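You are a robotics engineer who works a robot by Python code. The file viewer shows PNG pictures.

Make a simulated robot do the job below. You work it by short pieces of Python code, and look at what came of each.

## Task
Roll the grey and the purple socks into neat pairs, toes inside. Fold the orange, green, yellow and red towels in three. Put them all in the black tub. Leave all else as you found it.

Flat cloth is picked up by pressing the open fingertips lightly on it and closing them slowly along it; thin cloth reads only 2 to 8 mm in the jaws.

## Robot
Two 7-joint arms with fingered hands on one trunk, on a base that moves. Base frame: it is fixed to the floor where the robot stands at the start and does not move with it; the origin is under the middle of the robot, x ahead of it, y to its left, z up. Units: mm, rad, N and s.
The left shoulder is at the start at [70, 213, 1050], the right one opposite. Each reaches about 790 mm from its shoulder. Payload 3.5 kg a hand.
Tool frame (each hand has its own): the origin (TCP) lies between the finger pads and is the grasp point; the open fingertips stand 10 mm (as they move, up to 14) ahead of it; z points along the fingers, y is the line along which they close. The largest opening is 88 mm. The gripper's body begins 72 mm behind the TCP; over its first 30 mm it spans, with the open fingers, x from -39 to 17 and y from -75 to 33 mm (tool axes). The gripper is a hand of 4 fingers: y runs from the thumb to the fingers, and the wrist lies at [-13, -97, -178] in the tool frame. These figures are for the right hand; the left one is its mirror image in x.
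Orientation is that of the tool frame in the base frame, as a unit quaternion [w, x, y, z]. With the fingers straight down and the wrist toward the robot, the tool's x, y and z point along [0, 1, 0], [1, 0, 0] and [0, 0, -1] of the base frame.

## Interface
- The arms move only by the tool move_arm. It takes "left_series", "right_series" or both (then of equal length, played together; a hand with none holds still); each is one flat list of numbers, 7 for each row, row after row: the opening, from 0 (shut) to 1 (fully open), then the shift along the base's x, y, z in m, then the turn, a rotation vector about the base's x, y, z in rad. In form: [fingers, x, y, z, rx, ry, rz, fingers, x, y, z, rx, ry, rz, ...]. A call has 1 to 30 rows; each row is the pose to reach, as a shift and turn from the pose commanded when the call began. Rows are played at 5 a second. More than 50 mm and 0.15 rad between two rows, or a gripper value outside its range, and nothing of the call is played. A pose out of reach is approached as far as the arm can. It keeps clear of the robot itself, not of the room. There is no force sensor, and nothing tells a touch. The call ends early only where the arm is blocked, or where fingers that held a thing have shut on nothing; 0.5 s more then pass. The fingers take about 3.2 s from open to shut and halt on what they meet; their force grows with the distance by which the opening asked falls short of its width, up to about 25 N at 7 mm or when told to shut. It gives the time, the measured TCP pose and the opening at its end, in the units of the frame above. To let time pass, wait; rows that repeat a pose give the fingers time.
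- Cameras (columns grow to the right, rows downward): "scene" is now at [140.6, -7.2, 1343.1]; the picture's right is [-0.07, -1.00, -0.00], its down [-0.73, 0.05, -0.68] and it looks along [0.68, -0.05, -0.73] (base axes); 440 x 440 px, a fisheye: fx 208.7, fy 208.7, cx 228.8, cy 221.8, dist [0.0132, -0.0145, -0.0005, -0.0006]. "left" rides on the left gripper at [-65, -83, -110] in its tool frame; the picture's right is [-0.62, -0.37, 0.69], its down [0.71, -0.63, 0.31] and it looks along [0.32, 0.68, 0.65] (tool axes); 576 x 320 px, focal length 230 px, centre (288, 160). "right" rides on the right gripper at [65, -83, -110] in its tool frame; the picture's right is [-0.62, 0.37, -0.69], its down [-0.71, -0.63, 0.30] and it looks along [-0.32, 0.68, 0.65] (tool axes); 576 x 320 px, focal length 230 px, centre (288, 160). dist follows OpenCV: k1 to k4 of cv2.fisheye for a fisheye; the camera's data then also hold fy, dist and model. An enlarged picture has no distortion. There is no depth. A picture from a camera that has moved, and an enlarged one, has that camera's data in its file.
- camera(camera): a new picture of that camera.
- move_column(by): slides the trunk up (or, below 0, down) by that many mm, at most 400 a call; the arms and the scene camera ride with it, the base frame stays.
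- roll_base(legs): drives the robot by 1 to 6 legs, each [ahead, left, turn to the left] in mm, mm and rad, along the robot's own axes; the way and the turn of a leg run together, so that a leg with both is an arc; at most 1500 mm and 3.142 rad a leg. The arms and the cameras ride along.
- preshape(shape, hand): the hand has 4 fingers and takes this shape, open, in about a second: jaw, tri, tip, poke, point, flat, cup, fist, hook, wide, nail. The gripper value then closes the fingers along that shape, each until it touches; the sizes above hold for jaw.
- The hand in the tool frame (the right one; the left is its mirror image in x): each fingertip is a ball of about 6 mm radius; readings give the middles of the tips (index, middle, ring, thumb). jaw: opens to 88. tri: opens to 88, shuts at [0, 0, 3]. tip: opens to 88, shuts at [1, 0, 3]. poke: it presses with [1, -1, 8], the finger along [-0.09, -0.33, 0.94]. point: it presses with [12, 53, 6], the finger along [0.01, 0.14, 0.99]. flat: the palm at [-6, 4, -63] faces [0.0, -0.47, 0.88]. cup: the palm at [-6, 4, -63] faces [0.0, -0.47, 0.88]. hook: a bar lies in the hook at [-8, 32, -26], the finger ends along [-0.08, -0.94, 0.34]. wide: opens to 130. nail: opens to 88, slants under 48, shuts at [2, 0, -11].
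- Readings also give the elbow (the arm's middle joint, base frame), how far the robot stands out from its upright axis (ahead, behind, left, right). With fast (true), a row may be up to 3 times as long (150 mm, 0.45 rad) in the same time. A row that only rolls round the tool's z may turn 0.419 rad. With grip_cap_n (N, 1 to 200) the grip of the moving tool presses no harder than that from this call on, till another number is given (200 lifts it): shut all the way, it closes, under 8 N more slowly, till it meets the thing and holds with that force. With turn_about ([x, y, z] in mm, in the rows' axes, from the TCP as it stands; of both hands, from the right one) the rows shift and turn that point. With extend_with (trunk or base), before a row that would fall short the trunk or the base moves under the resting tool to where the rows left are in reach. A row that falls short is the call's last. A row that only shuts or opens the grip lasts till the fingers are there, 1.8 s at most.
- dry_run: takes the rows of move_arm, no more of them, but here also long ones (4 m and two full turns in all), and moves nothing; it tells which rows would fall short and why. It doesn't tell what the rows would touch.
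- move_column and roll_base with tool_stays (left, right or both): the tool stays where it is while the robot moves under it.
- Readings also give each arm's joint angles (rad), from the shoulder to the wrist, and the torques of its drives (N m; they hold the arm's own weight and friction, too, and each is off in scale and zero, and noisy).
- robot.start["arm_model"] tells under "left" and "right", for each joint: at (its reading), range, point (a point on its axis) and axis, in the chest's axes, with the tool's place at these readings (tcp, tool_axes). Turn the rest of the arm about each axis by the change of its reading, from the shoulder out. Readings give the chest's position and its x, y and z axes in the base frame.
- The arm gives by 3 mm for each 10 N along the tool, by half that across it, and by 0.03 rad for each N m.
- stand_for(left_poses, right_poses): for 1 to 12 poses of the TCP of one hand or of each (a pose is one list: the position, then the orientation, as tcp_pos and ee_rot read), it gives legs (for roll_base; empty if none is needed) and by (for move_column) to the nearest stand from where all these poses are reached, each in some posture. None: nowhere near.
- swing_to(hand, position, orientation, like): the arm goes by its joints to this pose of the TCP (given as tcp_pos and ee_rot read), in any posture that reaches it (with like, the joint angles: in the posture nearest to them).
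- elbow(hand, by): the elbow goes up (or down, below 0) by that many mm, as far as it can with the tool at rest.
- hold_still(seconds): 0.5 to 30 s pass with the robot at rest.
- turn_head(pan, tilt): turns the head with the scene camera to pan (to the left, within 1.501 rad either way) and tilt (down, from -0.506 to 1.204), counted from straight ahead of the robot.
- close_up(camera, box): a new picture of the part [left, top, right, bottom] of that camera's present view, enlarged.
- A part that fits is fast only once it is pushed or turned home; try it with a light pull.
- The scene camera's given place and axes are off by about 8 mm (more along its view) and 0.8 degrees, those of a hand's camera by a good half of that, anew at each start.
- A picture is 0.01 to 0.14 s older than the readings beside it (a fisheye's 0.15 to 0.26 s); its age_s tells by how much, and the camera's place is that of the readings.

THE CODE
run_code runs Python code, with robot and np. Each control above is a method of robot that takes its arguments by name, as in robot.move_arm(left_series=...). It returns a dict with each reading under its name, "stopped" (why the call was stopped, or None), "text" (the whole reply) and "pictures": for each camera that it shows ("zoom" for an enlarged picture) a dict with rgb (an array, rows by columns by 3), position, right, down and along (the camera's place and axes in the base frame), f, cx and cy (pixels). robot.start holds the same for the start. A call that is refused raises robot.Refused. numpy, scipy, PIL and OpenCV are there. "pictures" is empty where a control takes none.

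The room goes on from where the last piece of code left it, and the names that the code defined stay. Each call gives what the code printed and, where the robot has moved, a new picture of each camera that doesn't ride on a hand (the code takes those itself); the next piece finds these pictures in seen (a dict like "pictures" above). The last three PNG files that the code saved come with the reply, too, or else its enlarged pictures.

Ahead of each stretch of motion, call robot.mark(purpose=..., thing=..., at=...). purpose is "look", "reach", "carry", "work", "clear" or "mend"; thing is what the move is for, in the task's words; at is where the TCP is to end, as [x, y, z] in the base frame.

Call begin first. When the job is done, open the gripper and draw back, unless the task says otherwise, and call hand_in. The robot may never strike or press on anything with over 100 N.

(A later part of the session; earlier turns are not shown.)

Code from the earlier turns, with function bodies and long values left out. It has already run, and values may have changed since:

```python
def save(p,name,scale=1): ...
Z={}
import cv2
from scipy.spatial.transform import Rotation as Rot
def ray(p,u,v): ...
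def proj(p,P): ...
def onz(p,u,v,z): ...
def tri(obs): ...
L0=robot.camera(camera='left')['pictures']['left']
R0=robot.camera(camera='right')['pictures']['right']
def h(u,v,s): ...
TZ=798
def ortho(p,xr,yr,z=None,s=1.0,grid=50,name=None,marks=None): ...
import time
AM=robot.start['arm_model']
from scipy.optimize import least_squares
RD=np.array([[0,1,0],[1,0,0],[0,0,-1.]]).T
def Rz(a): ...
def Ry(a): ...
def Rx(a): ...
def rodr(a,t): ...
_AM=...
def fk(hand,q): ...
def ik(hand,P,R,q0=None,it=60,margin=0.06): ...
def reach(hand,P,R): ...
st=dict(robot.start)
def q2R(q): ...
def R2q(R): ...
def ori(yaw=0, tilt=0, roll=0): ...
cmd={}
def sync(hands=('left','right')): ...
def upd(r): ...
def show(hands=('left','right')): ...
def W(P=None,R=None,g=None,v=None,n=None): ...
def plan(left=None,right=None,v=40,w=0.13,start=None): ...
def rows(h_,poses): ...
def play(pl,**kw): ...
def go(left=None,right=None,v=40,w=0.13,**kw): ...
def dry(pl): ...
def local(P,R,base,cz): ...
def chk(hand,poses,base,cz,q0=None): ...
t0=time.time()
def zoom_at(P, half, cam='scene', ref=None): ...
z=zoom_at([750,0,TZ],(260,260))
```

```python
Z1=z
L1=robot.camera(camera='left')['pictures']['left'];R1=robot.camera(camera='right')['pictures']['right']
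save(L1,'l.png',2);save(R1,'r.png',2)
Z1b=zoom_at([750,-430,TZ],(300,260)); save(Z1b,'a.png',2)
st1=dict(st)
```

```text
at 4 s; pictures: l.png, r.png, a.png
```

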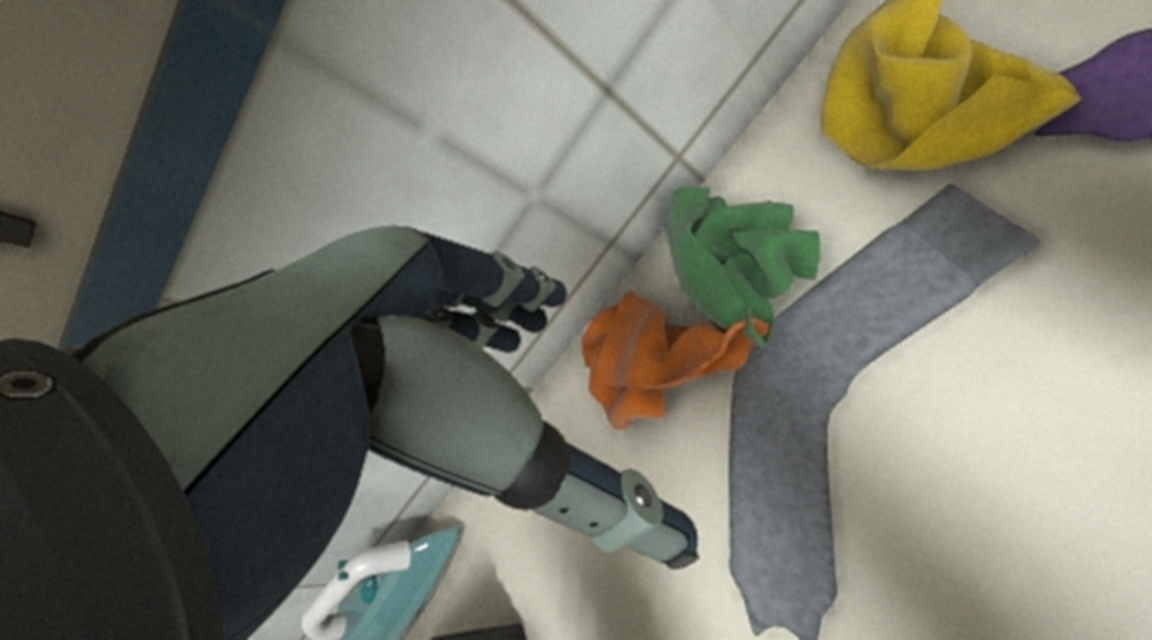

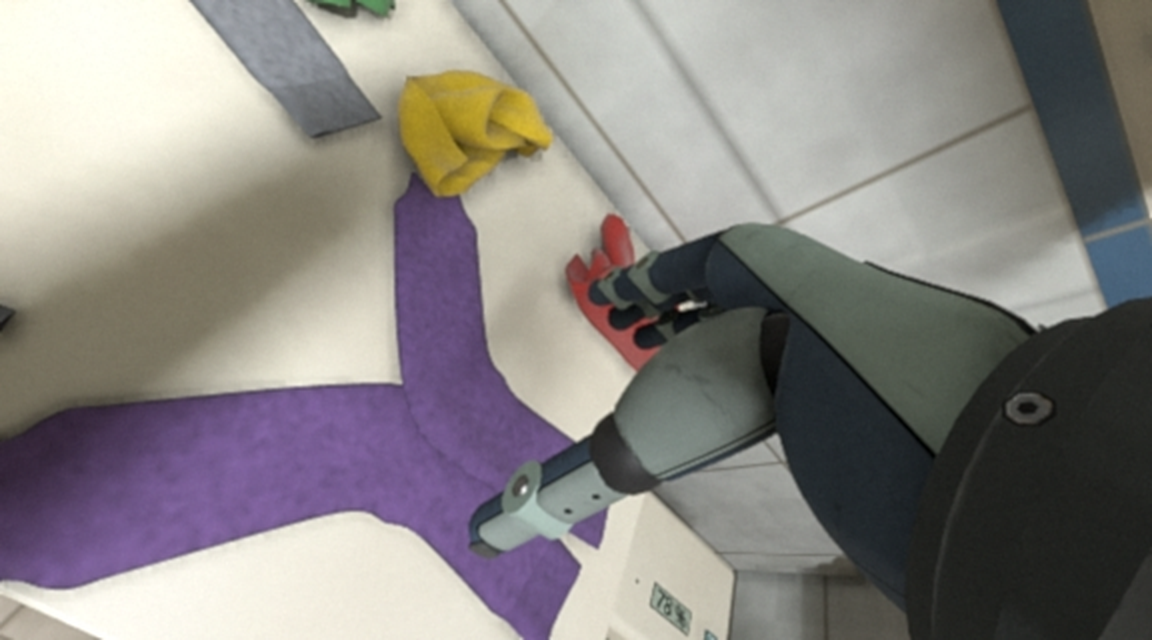

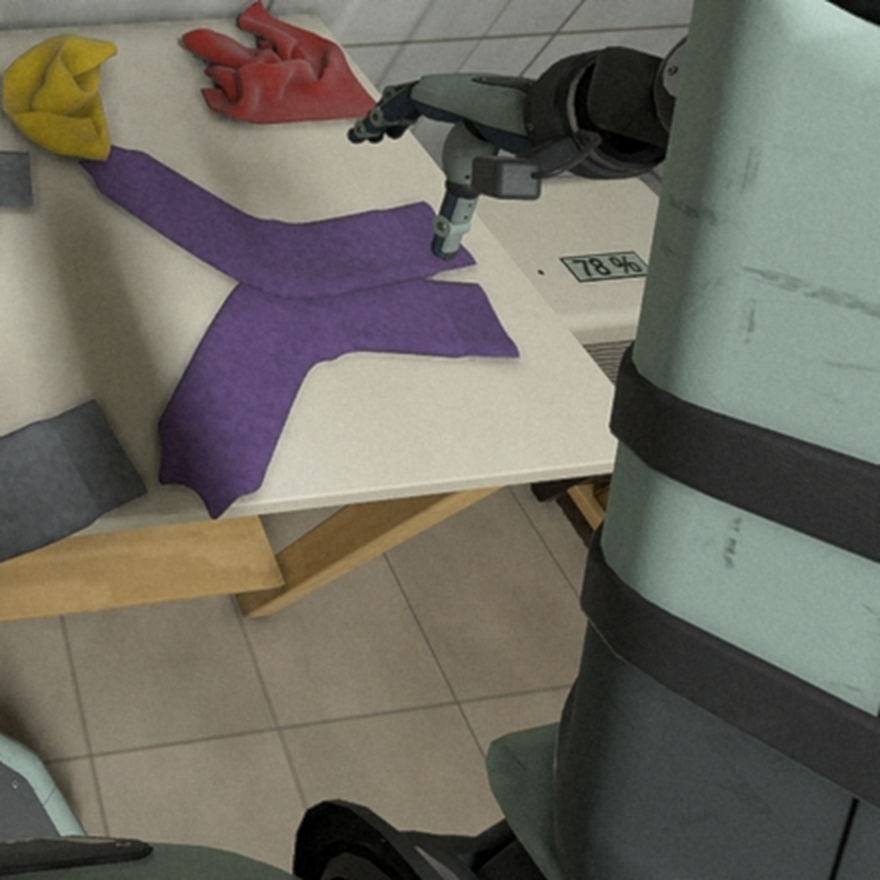

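```python
Za,Zb=Z['a'],Z['b']
pics=dict(Za=(Za,'scene',2),Zb=(Zb,'scene',2),Z1=(Z1,'scene',2),Z1b=(Z1b,'scene',2),L0=(L0,'left',1.5),R0=(R0,'right',1.5),L1=(L1,'left',2),R1=(R1,'right',2))
OBS=[dict(Za=(831,393),L0=(549,29),Z1=(620,169),L1=(951,184),R1=(381,117),Z1b=(28,153),Zb=(60,402)),
dict(Za=(834,468),L0=(579,50),Z1=(625,238),L1=(1040,241),R1=(312,136),Z1b=(32,205),Zb=(63,460)),
dict(Za=(174,601),L0=(429,305),Z1=(171,361),L1=(755,634)),
dict(Za=(235,636),L0=(452,303),Z1=(213,394)),
dict(Za=(217,688),L0=(493,312),Z1=(201,442)),
dict(Za=(147,741),L0=(464,330),Z1=(150,496)),
dict(Zb=(142,669),R0=(288,50),L0=(779,104),Z1=(706,484),Z1b=(94,400),R1=(15,311)),
dict(Zb=(213,769),R0=(250,102),Z1=(772,603),Z1b=(147,491)),
dict(Zb=(305,798),R0=(274,162),Z1=(860,638),Z1b=(215,518)),
dict(Zb=(231,758),R0=(267,114),Z1=(789,591),Z1b=(160,481)),
dict(Zb=(131,412),Z1=(685,181),L1=(1037,133),R1=(414,172),Z1b=(80,162)),
dict(Zb=(359,547),R0=(443,149),R1=(403,384),Z1b=(240,283)),
dict(Zb=(709,529),Z1b=(476,264),R1=(599,548)),
dict(Zb=(710,551),Z1b=(478,284),R1=(580,567))]
def tipw(s,h_,i): return np.array(s[h_+'_tcp_pos'])+q2R(s[h_+'_ee_rot'])@np.array(s[h_+'_fingertips'][i])
s0=robot.start
KN=[('Za',(445,535),tipw(s0,'left',3)),('Zb',(770,862),tipw(s0,'right',3)),('Zb',(626,675),tipw(s0,'right',0)),('Z1b',(444,249),tipw(st1,'right',3)),('Z1b',(356,135),tipw(st1,'right',0)),
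('L1',(680,550),tipw(st1,'left',3)),('L1',(553,293),tipw(st1,'left',0)),('R1',(486,540),tipw(st1,'right',3)),('R1',(600,294),tipw(st1,'right',0))]
def corr(p,c):
    A=np.array([p['right'],p['down'],p['along']]).T
    A2=A@Rot.from_rotvec(c[3:]).as_matrix(); q=dict(p); q['position']=np.array(p['position'])+A@c[:3]
    q['right'],q['down'],q['along']=A2.T; return q
CI={'scene':0,'left':1,'right':2}
def res(x,verbose=False):
    C=x[:18].reshape(3,6); tz=x[18]; db=x[19:22]; pts=x[22:].reshape(-1,2); r=[]
    pc={k:corr(p,C[CI[c]]) for k,(p,c,s) in pics.items()}
    for o,pt in zip(OBS,pts):
        for k,uv in o.items():
            P=np.r_[pt,tz]
            if k in('Za','Zb','L0','R0'): P=Rz(db[2])@P+[db[0],db[1],0]
            u,v=proj(pc[k],P); r+=list((np.array([u,v])-h(*uv,pics[k][2]))/1.0)
    n=len(r)
    for k,uv,P in KN:
        u,v=proj(pc[k],P); r+=list((np.array([u,v])-h(*uv,pics[k][2]))/3.5)
    if verbose: print(np.round(r[:n],1),np.round(np.array(r[n:])*3.5,1))
    r+=list(C[0,:3]/[6,6,10])+list(C[0,3:]/0.012)+list(C[1:,:3].ravel()/5)+list(C[1:,3:].ravel()/0.01)+list(db/[3,3,0.003])
    return np.array(r)
x0=np.r_[np.zeros(18),800,0,0,0,np.array([onz(pics[list(o)[0]][0],*h(*o[list(o)[0]],2),800)[:2] for o in OBS]).ravel()]
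s=least_squares(res,x0,loss='soft_l1'); res(s.x,True)
print(s.x[:18].reshape(3,6).round(3),s.x[18:22].round(3),s.x[22:].reshape(-1,2).round())
print('sd tz',np.sqrt(np.linalg.inv(s.jac.T@s.jac)[18,18]))
```

```text
[ -0.2   0.4   0.   -0.1  -0.2  -0.4   1.   -0.3   0.2  -0.7   0.3   0.
  -0.4  -0.2   0.1   0.5   1.2  -0.   -0.3  -1.   -0.4  -0.7  -0.3   0.
   0.1   0.4  -0.5   0.2  -0.3   0.    0.1  -0.9  -0.4   0.5   0.4  -0.5
  -0.2  -0.2   1.1  -0.2  -0.2  -0.    0.8  -0.4 -19.   10.4   0.1   0.2
   0.3   0.3  -1.5  24.7   0.4  -0.7  -0.1   1.2   0.5   0.9  -0.6   0.3
  -1.    0.7   0.   -0.1   0.4   0.4  -0.3  -0.5  -0.3   0.4   0.2  -0.
   0.1   0.1   0.6  -0.3   0.2  -0.2  -0.5   0.2  -0.2   0.3   0.3   0.2
   0.1  -0.9   0.1  -0.2   0.2   0.3   1.2   0.1  -0.2  -0.7   0.3   0.3
  -0.1  -0.6  -0.5  -0.    1.1  -0.2  -0.2  -1.   -0.7   0.1  -0.   -0.6
  -0.1  -0.4  -0.   -0.8  -0.6   1.1  -0.3   0.2   0.1  -0.2   0.3   0.2] [-2.3 -1.  -0.4  0.2  2.   3.4  0.4  0.9  1.5  2.4 -0.5 -1.7  0.9  1.2
 -0.1 -0.9 -0.6  0.8]
[[ 1.853e+00  1.892e+00  6.320e+00  8.000e-03  1.700e-02 -3.000e-03]
 [-1.521e+00  4.014e+00  1.944e+00 -4.000e-03  3.000e-03  1.500e-02]
 [-1.725e+00  2.830e+00  8.600e-02 -4.000e-03  1.000e-03  3.000e-03]] [ 8.16407e+02  3.17800e+00 -2.82000e-01 -1.00000e-03] [[ 919. -196.]
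 [ 842. -185.]
 [ 749.  179.]
 [ 720.  145.]
 [ 683.  149.]
 [ 648.  178.]
 [ 625. -198.]
 [ 547. -222.]
 [ 522. -269.]
 [ 553. -235.]
 [ 901. -252.]
 [ 732. -375.]
 [ 736. -628.]
 [ 712. -615.]]
sd tz 3.6803786406925436
at 4 s; pictures: none, as the robot has not moved
```

```python
OBS[4]['L0']=(464,330); del OBS[5]['L0']
s=least_squares(res,s.x,loss='soft_l1')
CAL={k:s.x[:18].reshape(3,6)[i].copy() for k,i in CI.items()}
print(CAL,s.x[18:22].round(3),s.x[22:].reshape(-1,2).round(),np.abs(s.fun).max())
TZ=float(s.x[18])
def cam(c): return corr(robot.camera(camera=c)['pictures'][c],CAL[c])
def zoom(P,half,c='scene'): return corr(zoom_at(P,half,c),CAL[c])
def top(xr,yr,name='a.png',s=None,z=None,c='scene',grid=50,marks=None):
    z=TZ if z is None else z
    p=zoom([np.mean(xr),np.mean(yr),z],((xr[1]-xr[0])/2,(yr[1]-yr[0])/2),c) if c=='scene' else cam(c)
    s=s or 900/max(xr[1]-xr[0],yr[1]-yr[0])
    ortho(p,xr,yr,z=z,s=s,grid=grid,name=name,marks=marks); return p
top((470,1000),(-280,250),'a.png');
```

```text
{'scene': array([ 1.92650154e+00,  2.01798303e+00,  5.35931412e+00,  8.25380461e-03,
        1.65986536e-02, -3.88781246e-03]), 'left': array([-1.30788113,  3.83516552,  2.40888571, -0.00431602,  0.00436066,
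        0.01507699]), 'right': array([-1.73754027e+00,  2.37092701e+00, -1.21860733e+00, -3.53334464e-03,
        1.02467160e-03,  2.45321684e-03])} [ 8.18245e+02  2.39100e+00 -2.04000e-01 -1.00000e-03] [[ 917. -195.]
 [ 841. -185.]
 [ 748.  179.]
 [ 719.  145.]
 [ 681.  149.]
 [ 646.  178.]
 [ 624. -197.]
 [ 546. -222.]
 [ 522. -269.]
 [ 552. -234.]
 [ 900. -251.]
 [ 731. -374.]
 [ 736. -627.]
 [ 712. -613.]] 1.507699362240608
at 4 s; pictures: a.png
```

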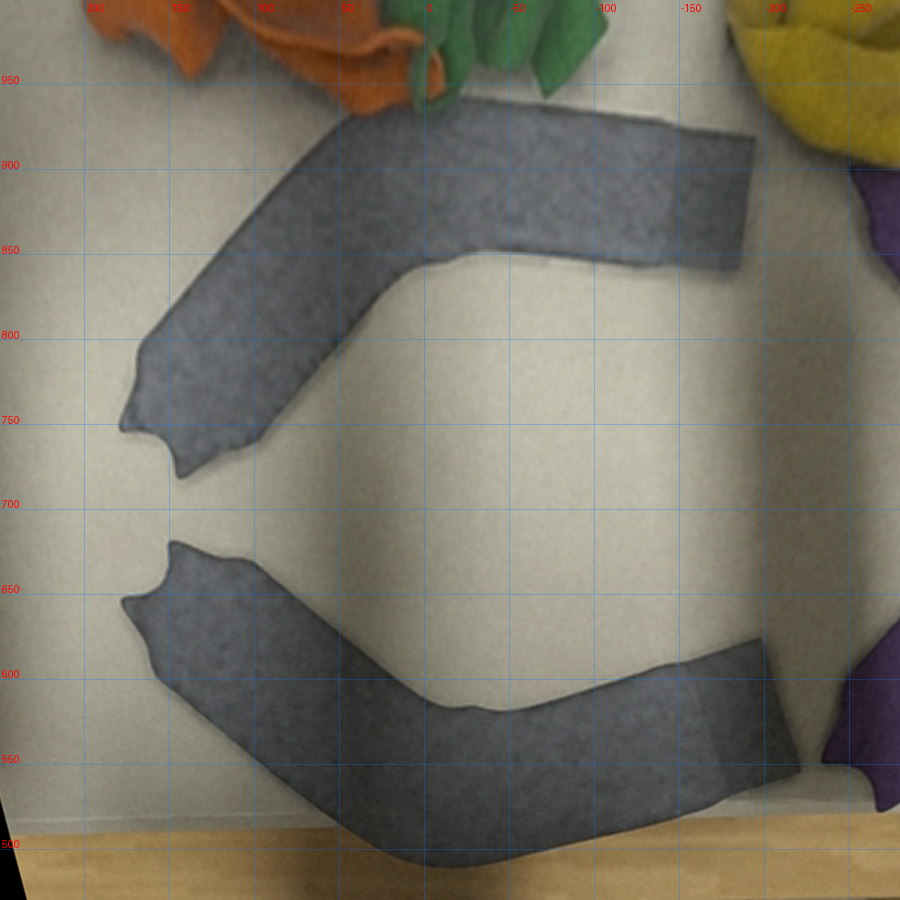

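```python
robot.mark(purpose='reach',thing='near grey sock',at=[640,120,830])
pl=plan(left=[W([650,120,930],ori(-.19),0.55),W([640,120,855],g=0.5,v=25)],right=[W([590,-175,930],ori(-.19),0.55),W([583,-168,855],g=0.5,v=25)])
dry(pl)
play(pl); show(); print(st['left_fingertips'],st['right_fingertips'])
L2=cam('left');R2=cam('right')
save(L2,'l.png',2);save(R2,'r.png',2)
z=zoom([620,-20,TZ],(150,260)); save(z,'a.png',2); Z2=z; st2=dict(st)
```

```text
right hand would fall short: row 4, 5, 6, 7, 8, 9, 10, 11 (row 4: joint 4 at its end (1 is at the shoulder); short by 23.0 mm and 0.017 rad; the last pose is in reach with the trunk moved by 50.0 mm; with extend_with the robot looks for a place from which the rows are in reach)
left fingertips at the last pose, as now bent (base frame): [[686.0, 107.0, 853.0], [690.0, 120.0, 852.0], [692.0, 134.0, 855.0], [590.0, 131.0, 854.0]]
right fingertips at the last pose, as now bent (base frame): [[631.0, -171.0, 854.0], [629.0, -185.0, 853.0], [627.0, -199.0, 856.0], [533.0, -158.0, 855.0]]
left tcp [ 708.8   75.7 1023.8] err [ 68.8 -44.3 168.8] rot err [ 0.004 -0.002  0.08 ] w 66.6 
   q [2.574, 0.241, 0.764, 2.107, 0.726, 0.033, 0.049] tq [10.13, 0.56, 2.55, -3.17, 0.05, 0.59, 0.03]
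right tcp [ 620.8 -276.2 1001.1] err [  37.8 -108.2  146.1] rot err [0.005 0.007 0.098] w 65.7 
   q [2.74, -0.332, -0.688, 2.515, -0.707, 0.192, -0.222] tq [6.83, 0.97, -3.26, -2.39, -0.07, 0.5, -0.05]
t 6.8 base [227.9, -1.1, -0.005] chest [230.0, -0.7, 1150.2] stopped None
[[-5.4, 37.8, 3.9], [8.4, 39.1, 2.7], [22.6, 38.7, 0.2], [-0.6, -39.1, 3.4]] [[5.1, 38.6, 4.1], [-8.6, 39.0, 2.4], [-22.6, 39.1, -0.3], [0.3, -38.8, 2.5]]
at 7 s; pictures: scene, l.png, r.png, a.png
```

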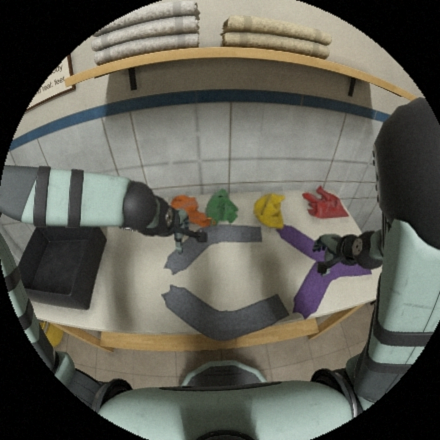

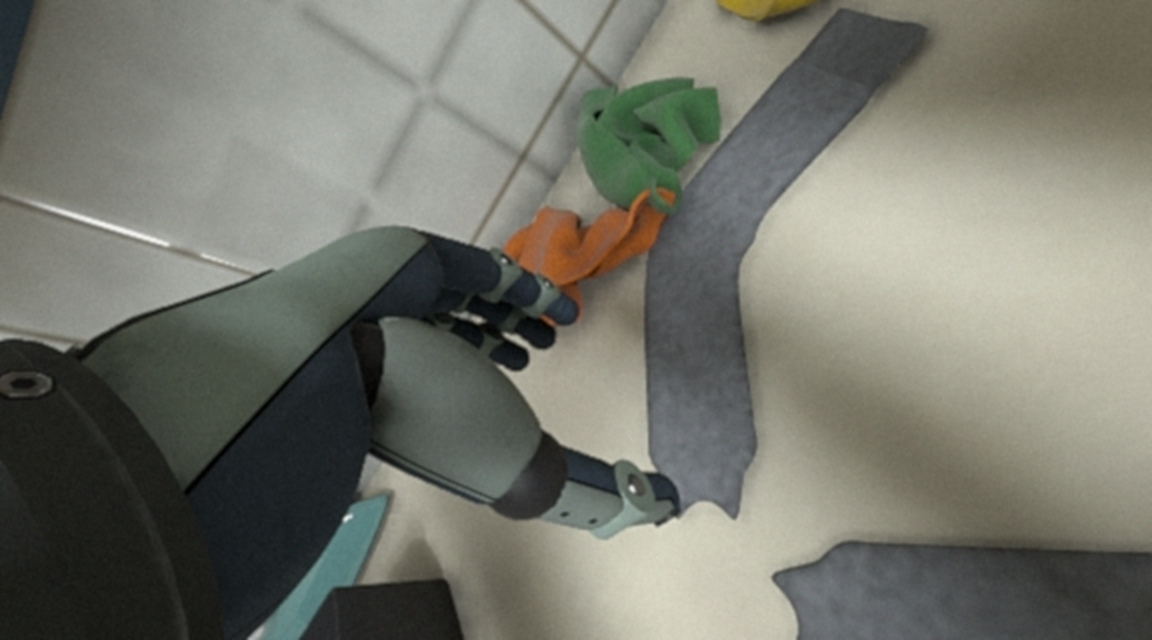

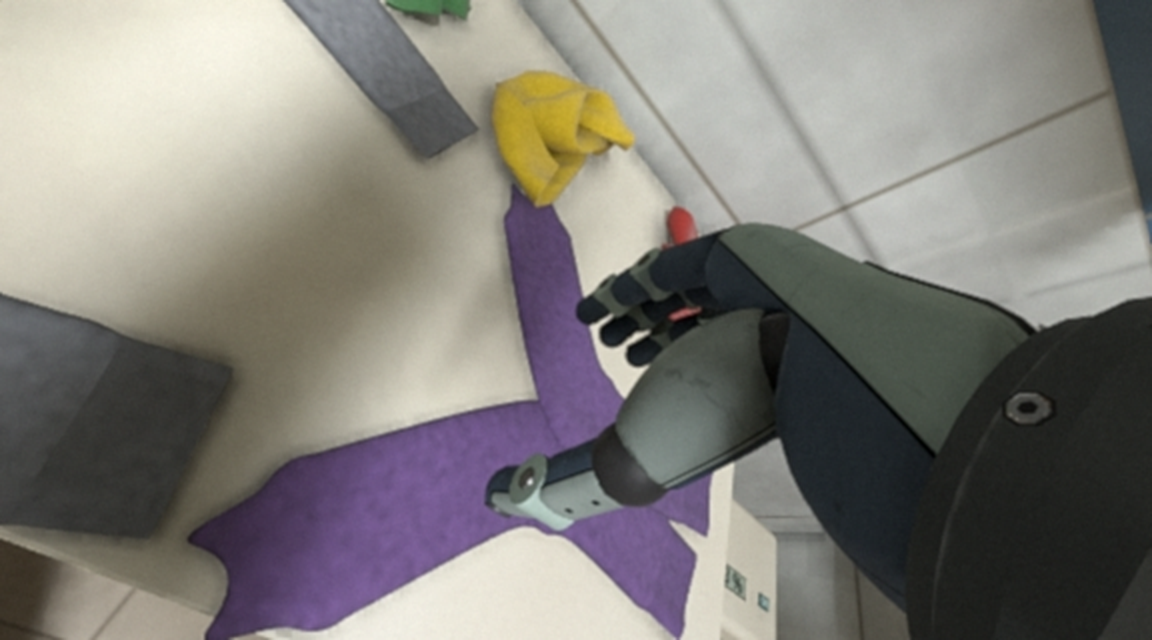

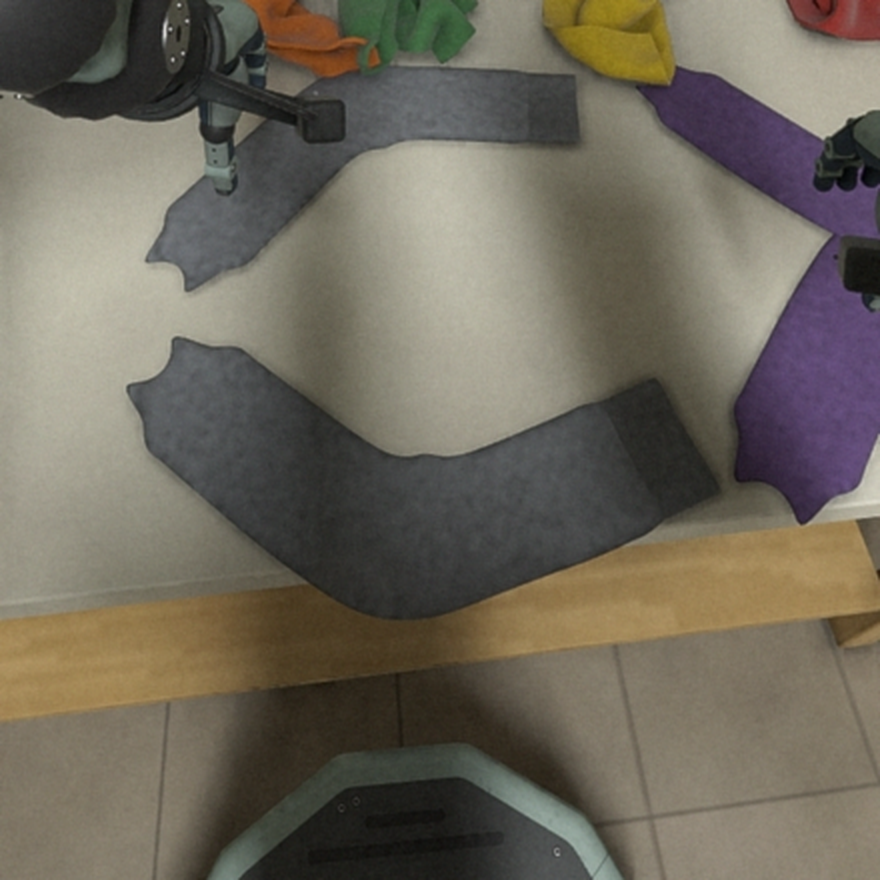

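```python
print(st['text'][:700])
sync()
for h_ in cmd: cmd[h_][2]=st[h_+'_grip_width']/88
base=[228,-1,0]
for cz in (1200,1230,1260):
    print(cz,chk('left',[([640,120,830],ori(-.19)),([690,130,1000],ori(-.1,.2)),([880,180,985],ori(.345,.4)),([745,120,835],ori(.345))],base,cz),
      chk('right',[([600,-220,930],ori(-.15)),([583,-168,830],ori(-.19)),([620,-168,930],ori(-.1,.15)),([680,-165,1000],ori(-.1,.3)),([985,-110,985],ori(.345,.4)),([850,-168,835],ori(.345))],base,cz))
```

```text
time_s: 6.8
left_tcp_pos: [708.8, 75.7, 1023.8]
left_ee_rot: [-0.001, 0.745, 0.667, 0.002]
left_grip_width: 66.6
left_shape: jaw
left_fingertips: [[-5.4, 37.8, 3.9], [8.4, 39.1, 2.7], [22.6, 38.7, 0.2], [-0.6, -39.1, 3.4]]
left_joint angles: [2.574, 0.241, 0.764, 2.107, 0.726, 0.033, 0.049]
left_joint torques: [10.13, 0.56, 2.55, -3.17, 0.05, 0.59, 0.03]
left_elbow: [473.2, 263.0, 1385.1]
right_tcp_pos: [620.8, -276.2, 1001.1]
right_ee_rot: [-0.004, 0.739, 0.674, -0.001]
right_grip_width: 65.7
right_shape: jaw
right_fingertips: [[5.1, 38.6, 4.1], [-8.6, 39.0, 2.4], [-22.6, 39.1, -0.3], [0.3, -38.8, 2.5]]
right_joint angles: [2.74, -0.332, -0.688, 2.515, -0.707, 0.192, -0.222]
right_joint tor
1200 [0.0, 0.0, 0.001, 0.0] [0.094, 0.0, 0.067, 0.012, 0.001, 0.0]
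1230 [0.0, 0.0, 0.001, 0.0] [0.052, 0.0, 0.017, 0.001, 0.0, 0.0]
1260 [0.0, 0.001, 0.001, 0.0] [0.0, 0.001, 0.0, 0.002, 0.0, 0.001]
at 7 s; pictures: none, as the robot has not moved
```

```python
print(st['text'][700:])
print([k for k in st.keys()])
def dry(pl,quiet=False):
    n=len(next(iter(pl.values()))); idx=np.unique(np.linspace(0,n-1,min(n,30)).round().astype(int))
    t=robot.dry_run(**{h_+'_series':rows(h_,[p[i] for i in idx]) for h_,p in pl.items()})['text']
    ok='fall short' not in t
    if not ok or not quiet: print('DRY:',' | '.join(l for l in t.split('\n') if 'fingertips at' not in l)[:900])
    return ok
def extra(r):
    return [l for l in r['text'].split('\n') if l.split(':')[0] not in robot.start and l.strip()]
def play(pl,check=True,**kw):
    if check and not dry(pl,True): raise RuntimeError('would fall short')
    n=len(next(iter(pl.values()))); i=0
    k=int(np.ceil(n/30)); sz=int(np.ceil(n/k))
    while i<n:
        args={h_+'_series':rows(h_,p[i:i+sz]) for h_,p in pl.items()}
        r=upd(robot.move_arm(**args,**kw))
        for h_,p in pl.items(): cmd[h_]=list(p[min(i+sz,n)-1])
        ex=extra(r)
        if ex: print('MSG',ex)
        far=any(np.linalg.norm(np.array(st[h_+'_tcp_pos'])-cmd[h_][0])>20 for h_ in pl)
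        if r['stopped'] or far:
            print('STOPPED',r['stopped'],far); show(); sync(list(pl)); raise RuntimeError('stopped')
        i+=sz
    return True
robot.mark(purpose='reach',thing='near grey sock',at=[640,120,830])
r=upd(robot.move_column(by=110,tool_stays='both')); print(extra(r)); sync(); show()
pl=plan(left=[W([650,120,920],ori(-.19),0.55),W([640,120,855],g=0.5,v=25)],right=[W([590,-180,910],ori(-.19),0.55),W([583,-168,855],g=0.5,v=25)])
play(pl); show(); print(st['left_fingertips'],st['right_fingertips'])
L2=cam('left');R2=cam('right')
save(L2,'l.png',2);save(R2,'r.png',2)
z=zoom([620,-20,TZ],(150,260)); save(z,'a.png',2); Z2=z; st2=dict(st)
```

```text
ques: [6.83, 0.97, -3.26, -2.39, -0.07, 0.5, -0.05]
right_elbow: [429.2, -134.9, 1403.8]
right hand out of reach, approached as far as the arm can: row 4 (row 4: joint 4 at its end (1 is at the shoulder); short by 23.0 mm and 0.017 rad)
left joints allow a turn about the tool's z of: [3.665, -1.222]
right joints allow a turn about the tool's z of: [0.0, -3.316]
trunk travel left (down, up): [-713.0, 127.0]
robot x, y, heading: [227.9, -1.1, -0.005]
stands out: [540.0, 260.0, 330.0, 330.0]
chest position: [230.0, -0.7, 1150.2]
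chest axes: [[1.0, -0.0039, -0.0024], [0.0039, 1.0, 0.0001], [0.0024, -0.0001, 1.0]]
head pan, tilt: [-0.07, 0.817]
['stopped', 'text', 'time_s', 'left_tcp_pos', 'left_ee_rot', 'left_grip_width', 'left_shape', 'left_fingertips', 'left_joint angles', 'left_joint torques', 'left_elbow', 'right_tcp_pos', 'right_ee_rot', 'right_grip_width', 'right_shape', 'right_fingertips', 'right_joint angles', 'right_joint torques', 'right_elbow', 'trunk travel left (down, up)', 'robot x, y, heading', 'stands out', 'chest position', 'chest axes', 'head pan, tilt', 'pictures', 'arm_model', 'right hand out of reach, approached as far as the arm can', "left joints allow a turn about the tool's z of", "right joints allow a turn about the tool's z of"]
['right hand out of reach, approached as far as the arm can: row 1']
left tcp [ 709.1   76.4 1024. ] err [0. 0. 0.] rot err [0. 0. 0.] w 66.6 
   q [2.576, 0.243, 0.763, 2.107, 0.724, 0.033, 0.045] tq [10.87, 0.88, 2.75, -3.33, 0.14, 0.48, 0.06]
right tcp [ 621.3 -275.9 1000.7] err [0. 0. 0.] rot err [0. 0. 0.] w 65.7 
   q [2.738, -0.332, -0.688, 2.515, -0.707, 0.192, -0.222] tq [7.28, 1.14, -3.38, -2.23, 0.02, 0.42, -0.08]
t 7.3 base [227.9, -1.1, -0.005] chest [230.2, -0.7, 1150.2] stopped None
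DRY: right hand would fall short: row 1, 2, 3, 4, 5, 6, 7 (row 1: joint 4 at its end (1 is at the shoulder); short by 34.0 mm and 0.017 rad; the last pose is in reach with the trunk moved by 50.0 mm; with extend_with the robot looks for a place from which the rows are in reach)
Traceback (most recent call last):
  File "code14", line 30, in <module>
    play(pl); show(); print(st['left_fingertips'],st['right_fingertips'])
    ~~~~^^^^
  File "code14", line 13, in play
    if check and not dry(pl,True): raise RuntimeError('would fall short')
                                   ^^^^^^^^^^^^^^^^^^^^^^^^^^^^^^^^^^^^^^
RuntimeError: would fall short
at 7 s; pictures: scene
```

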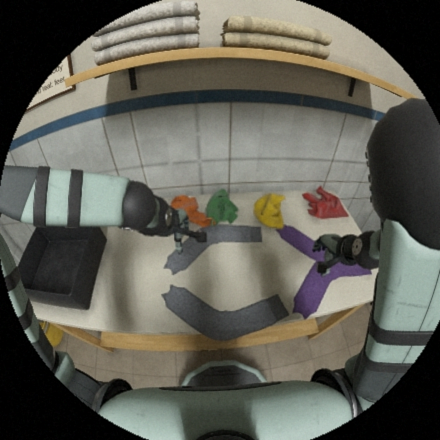

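```python
r=upd(robot.move_column(by=110)); print(extra(r)); sync(); show()
pl=plan(left=[W([680,100,1040],ori(-.12),0.65),W([650,120,920],ori(-.19),0.55),W([640,120,855],g=0.5,v=25)],right=[W([640,-250,1020],ori(-.1),0.65),W([600,-185,910],ori(-.17),0.55),W([583,-168,855],ori(-.19),g=0.5,v=25)])
play(pl); show(); print(st['left_fingertips'],st['right_fingertips'])
L2=cam('left');R2=cam('right')
save(L2,'l.png',2);save(R2,'r.png',2)
z=zoom([620,-20,TZ],(150,260)); save(z,'a.png',2); Z2=z; st2=dict(st)
```

```text
[]
left tcp [ 709.7   76.4 1132.2] err [0. 0. 0.] rot err [0. 0. 0.] w 66.6 
   q [2.567, 0.248, 0.771, 2.11, 0.735, 0.038, 0.045] tq [11.13, 1.01, 3.28, -2.83, 0.21, 0.37, 0.11]
right tcp [ 622.1 -275.7 1109.6] err [0. 0. 0.] rot err [0. 0. 0.] w 65.7 
   q [2.738, -0.33, -0.682, 2.517, -0.703, 0.195, -0.222] tq [7.55, 0.22, -3.72, -2.01, -0.07, 0.32, -0.11]
t 9.2 base [227.9, -1.1, -0.005] chest [231.7, -0.7, 1260.2] stopped None
MSG ["left joints allow a turn about the tool's z of: [3.316, 0.0]", "right joints allow a turn about the tool's z of: [3.491, 0.0]"]
left tcp [638.5 118.9 856.6] err [-1.5 -1.1  1.6] rot err [-0.003 -0.005  0.006] w 43.6 
   q [1.789, 0.234, 0.449, 2.117, 0.347, 0.911, -0.253] tq [12.08, -0.77, 2.76, 0.74, -0.03, 0.4, 0.09]
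right tcp [ 582.6 -169.3  855.6] err [-0.4 -1.3  0.6] rot err [-0.    -0.003  0.   ] w 44.5 
   q [1.766, -0.262, 0.271, 2.267, 0.885, 0.949, 1.054] tq [10.33, 1.29, -0.59, 2.34, 0.78, 0.24, -0.08]
t 12.4 base [227.9, -1.1, -0.005] chest [231.3, -0.0, 1260.9] stopped None
[[-4.5, 27.8, 4.1], [8.9, 28.2, 3.5], [23.2, 29.2, 0.1], [0.2, -28.7, 2.9]] [[5.0, 28.6, 3.6], [-9.0, 28.2, 3.2], [-22.8, 28.7, 0.1], [-0.4, -28.8, 1.4]]
at 12 s; pictures: scene, l.png, r.png, a.png
```

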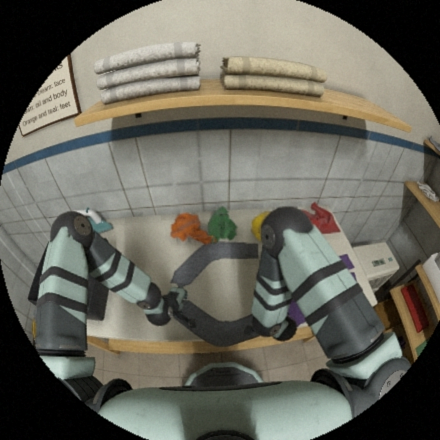

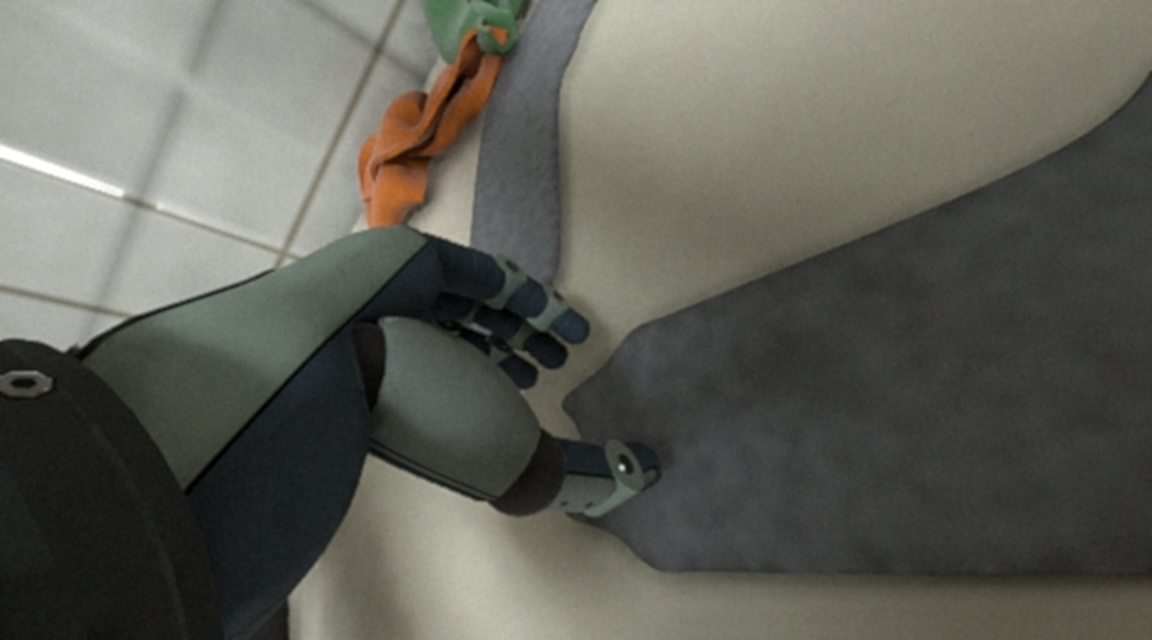

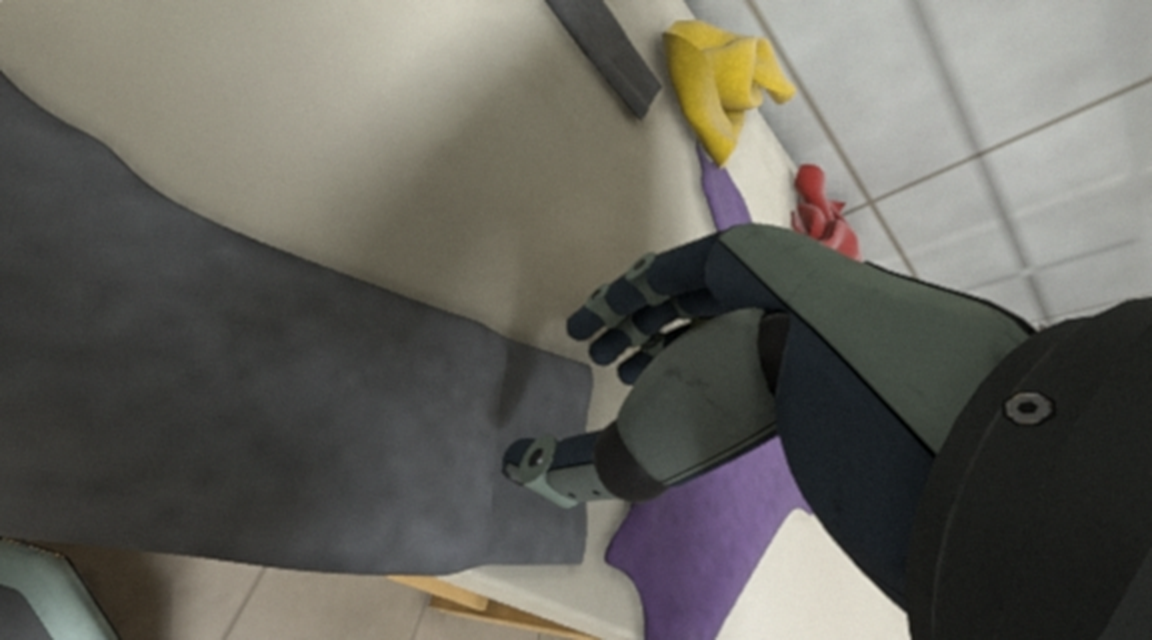

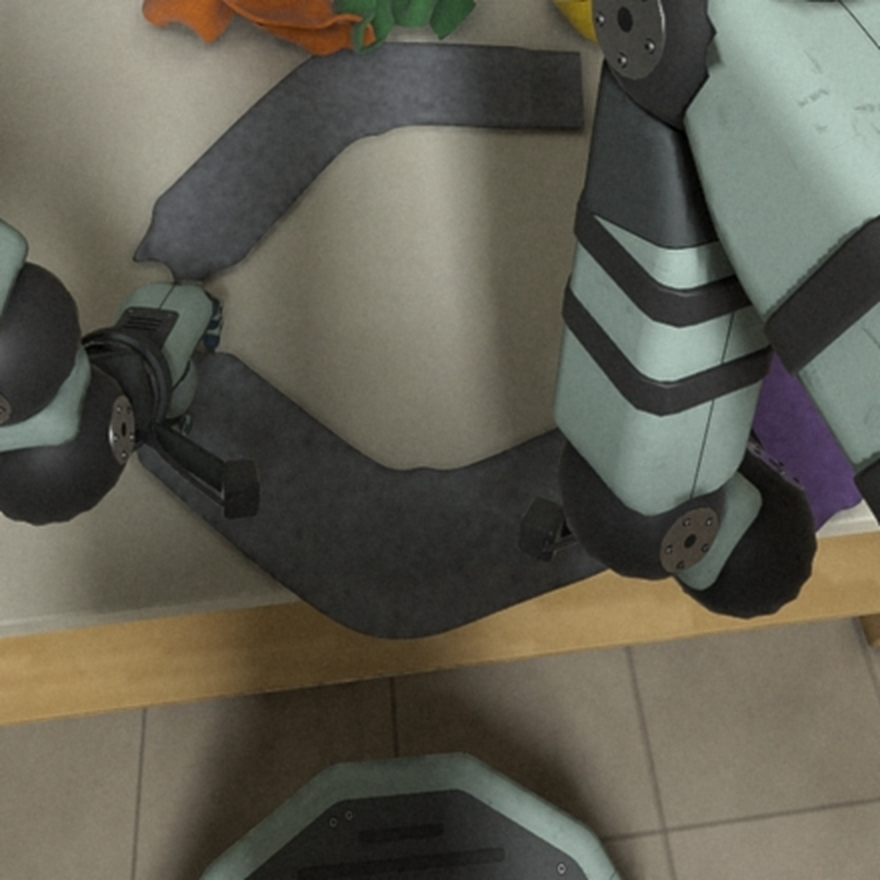

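```python
for p,uv,X in [(L2,(563,404),(681,149)),(L2,(637,327),(669,101)),(R2,(593,368),(624,-197)),(R2,(583,563),(546,-222)),(R2,(606,557),(552,-234))]:
    o,d=ray(p,*h(*uv,2)); t=(np.array(X)-o[:2])@d[:2]/(d[:2]@d[:2]); print(X,(o+t*d).round(1),onz(p,*h(*uv,2),TZ).round(1))
tipsL=[tipw(st,'left',i) for i in range(4)];tipsR=[tipw(st,'right',i) for i in range(4)]
ortho(L2,(540,740),(0,220),s=3,name='l.png',marks=tipsL)
ortho(R2,(500,700),(-260,-40),s=3,name='r.png',marks=tipsR);
```

```text
(681, 149) [681.7 147.7 820.4] [683.8 148.9 818.2]
(669, 101) [669.4  99.  822.4] [673.   99.7 818.2]
(624, -197) [ 621.3 -199.7  830. ] [ 631.  -209.3  818.2]
(546, -222) [ 547.7 -221.5  827.3] [ 550.1 -230.1  818.2]
(552, -234) [ 553.7 -233.5  826.7] [ 556.3 -242.2  818.2]
at 12 s; pictures: l.png, r.png
```

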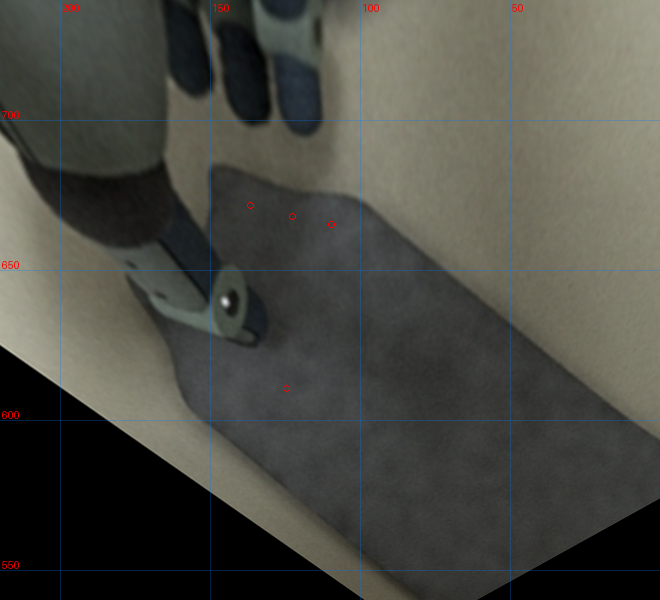

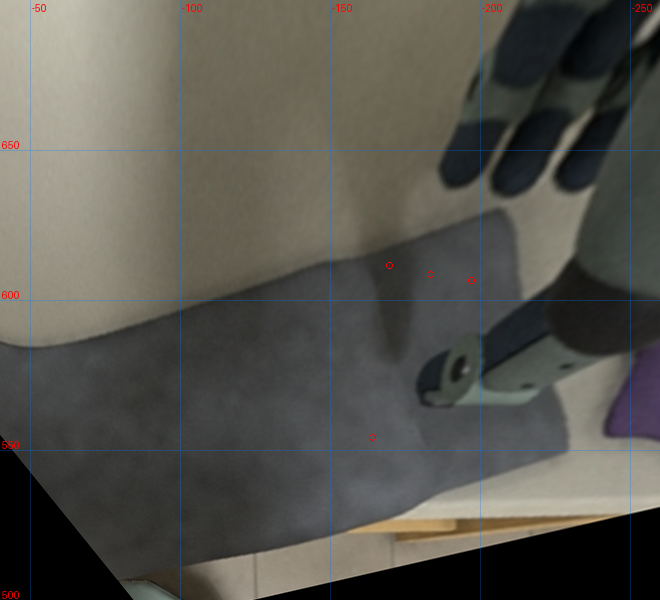

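```python
def jac_force(h_,tq,tq0):
    q=st[h_+'_joint angles']; p,R,pts,axs=fk(h_,q)
    J=np.cross(axs,(p-pts)/1000)  # 7x3
    F=np.linalg.lstsq(J,-(np.array(tq)-np.array(tq0)),rcond=None)[0]
    return (np.array(st['chest axes']).T@F).round(1)
def brief(hands=('left','right'),tq0=None):
    for h_ in hands:
        p=np.array(st[h_+'_tcp_pos']); f=np.array(st[h_+'_fingertips'])
        print(h_,'cmd z %.1f'%cmd[h_][0][2],'err',(p-cmd[h_][0]).round(1),'w',st[h_+'_grip_width'],'tips z',f[:,2],'y',f[:,1],('F',jac_force(h_,st[h_+'_joint torques'],tq0[h_])) if tq0 else '')
go(left=[W([642,120,834],v=10)],right=[W([584,-168,838],v=10)]); tq0={h_:st[h_+'_joint torques'] for h_ in cmd}; brief()
for dz in (3,3,3):
    go(left=[W(cmd['left'][0]-[0,0,dz])],right=[W(cmd['right'][0]-[0,0,dz])]); brief(tq0=tq0)
save(cam('left'),'l.png',2);save(cam('right'),'r.png',2)
```

```text
MSG ["left joints allow a turn about the tool's z of: [3.142, -4.189]", "right joints allow a turn about the tool's z of: [3.491, 0.0]"]
left cmd z 834.0 err [-1.7 -0.8  1.1] w 43.6 tips z [4.1 3.5 0.1 2.9] y [ 27.8  28.2  29.2 -28.7] 
right cmd z 838.0 err [-0.7 -1.1  0.5] w 44.5 tips z [3.6 3.2 0.1 1.4] y [ 28.6  28.2  28.7 -28.8] 
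MSG ["left joints allow a turn about the tool's z of: [3.142, -4.189]", "right joints allow a turn about the tool's z of: [3.491, 0.0]"]
left cmd z 831.0 err [-1.7 -1.3  1.8] w 43.6 tips z [4.1 3.5 0.1 2.9] y [ 27.8  28.2  29.2 -28.7] ('F', array([0.3, 0.7, 0.9]))
right cmd z 835.0 err [-1.7 -0.1  0.4] w 44.5 tips z [3.6 3.2 0.1 1.4] y [ 28.6  28.2  28.7 -28.8] ('F', array([-0.4,  0.8,  1. ]))
MSG ["left joints allow a turn about the tool's z of: [3.142, -4.189]", "right joints allow a turn about the tool's z of: [3.491, 0.0]"]
left cmd z 828.0 err [-1.6 -1.3  4.1] w 43.6 tips z [4.1 3.5 0.1 2.1] y [ 27.8  28.2  29.2 -30.1] ('F', array([-1.6,  1.1,  9.8]))
right cmd z 832.0 err [-1.3 -0.5  0.9] w 44.5 tips z [3.6 3.2 0.1 1.4] y [ 28.6  28.2  28.7 -28.8] ('F', array([-0.7,  0.8,  2.1]))
MSG ["left joints allow a turn about the tool's z of: [3.142, -4.189]", "right joints allow a turn about the tool's z of: [3.665, 0.0]"]
left cmd z 825.0 err [-1.4 -1.8  6.6] w 43.8 tips z [4.1 2.8 0.1 2.1] y [ 27.8  28.   29.2 -30.1] ('F', array([-1.5,  0.6, 14.9]))
right cmd z 829.0 err [-1.4 -0.5  2.3] w 44.4 tips z [3.6 3.2 0.1 1.4] y [ 28.6  28.2  28.7 -28.8] ('F', array([-0.2,  0.8,  3.4]))
at 16 s; pictures: scene, l.png, r.png
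```

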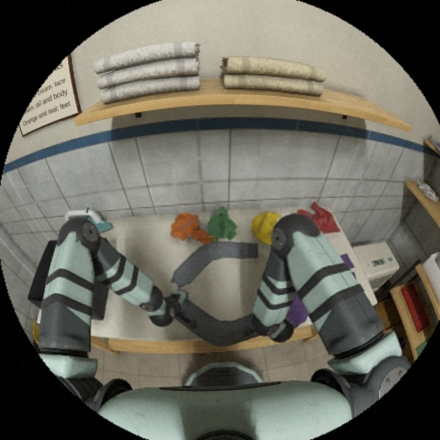

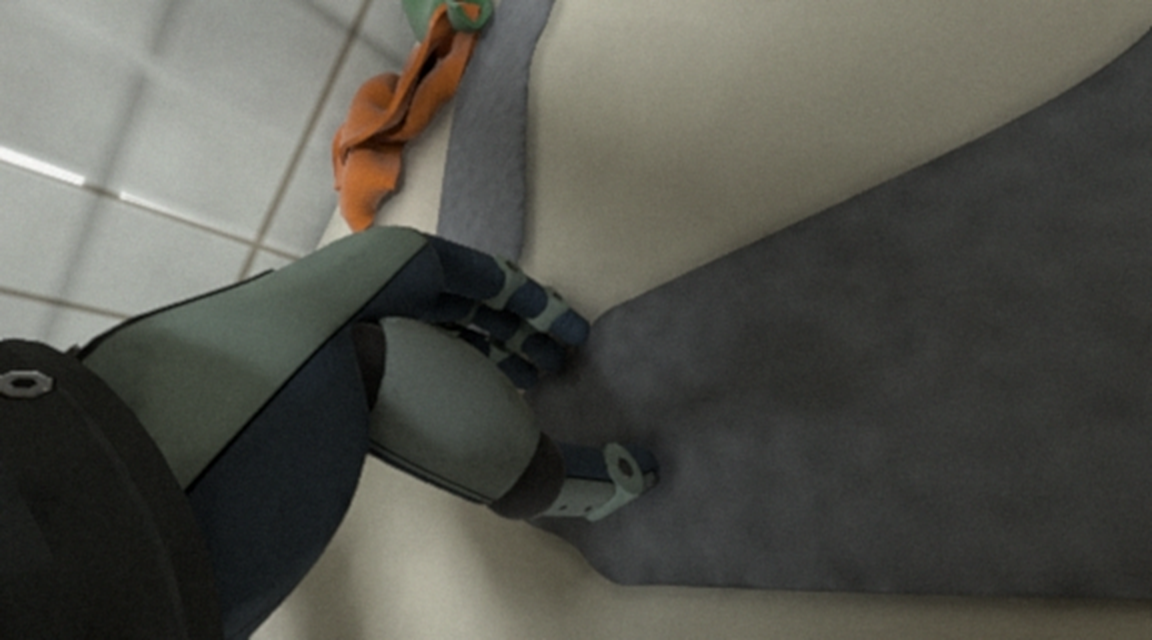

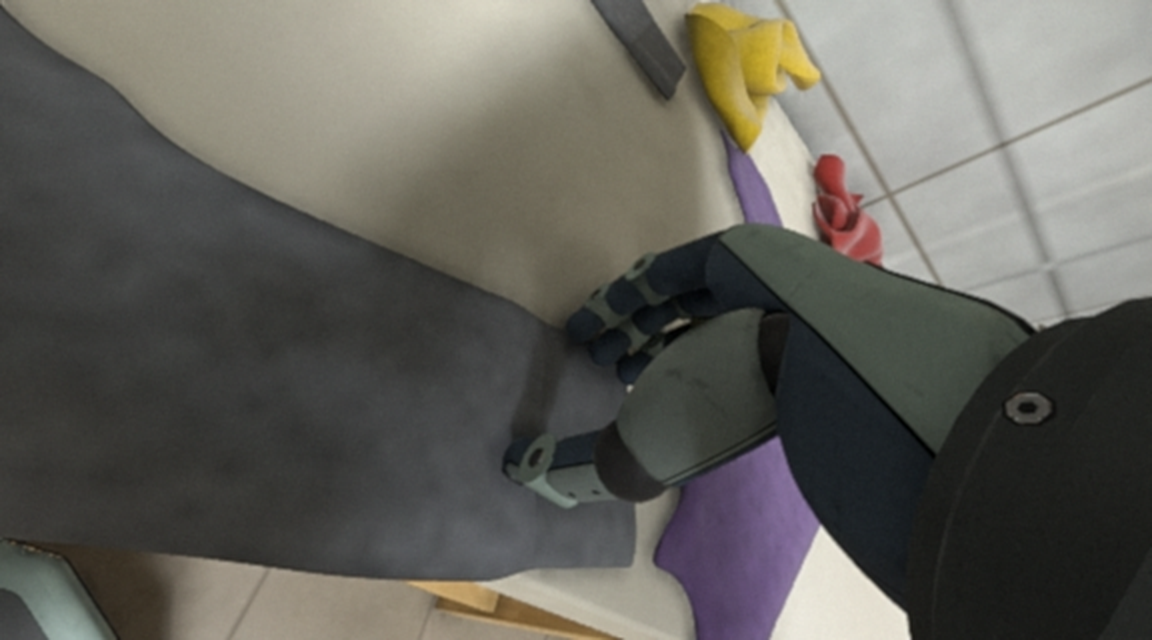

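```python
def extra(r):
    return [l for l in r['text'].split('\n') if l.split(':')[0] not in robot.start and l.strip() and 'joints allow a turn' not in l]
TZ=820.5
go(left=[W([642,120,829],g=0.45),W(g=0,n=8)],right=[W([584,-168,827.5],g=0.45),W(g=0,n=8)]); brief(tq0=tq0)
save(cam('left'),'l.png',1.5);save(cam('right'),'r.png',1.5)
```

```text
left cmd z 829.0 err [-1.3 -1.2  2.2] w 7.3 tips z [ 1.7  2.7 -0.6 -0.4] y [10.3  8.9  6.  -2.3] ('F', array([-1.5,  0.9,  6.7]))
right cmd z 827.5 err [-1.3 -0.4  2.3] w 6.5 tips z [2.7 2.2 0.2 0.7] y [ 8.4  8.3  5.3 -5.1] ('F', array([0.8, 0.9, 2.4]))
at 21 s; pictures: scene, l.png, r.png
```

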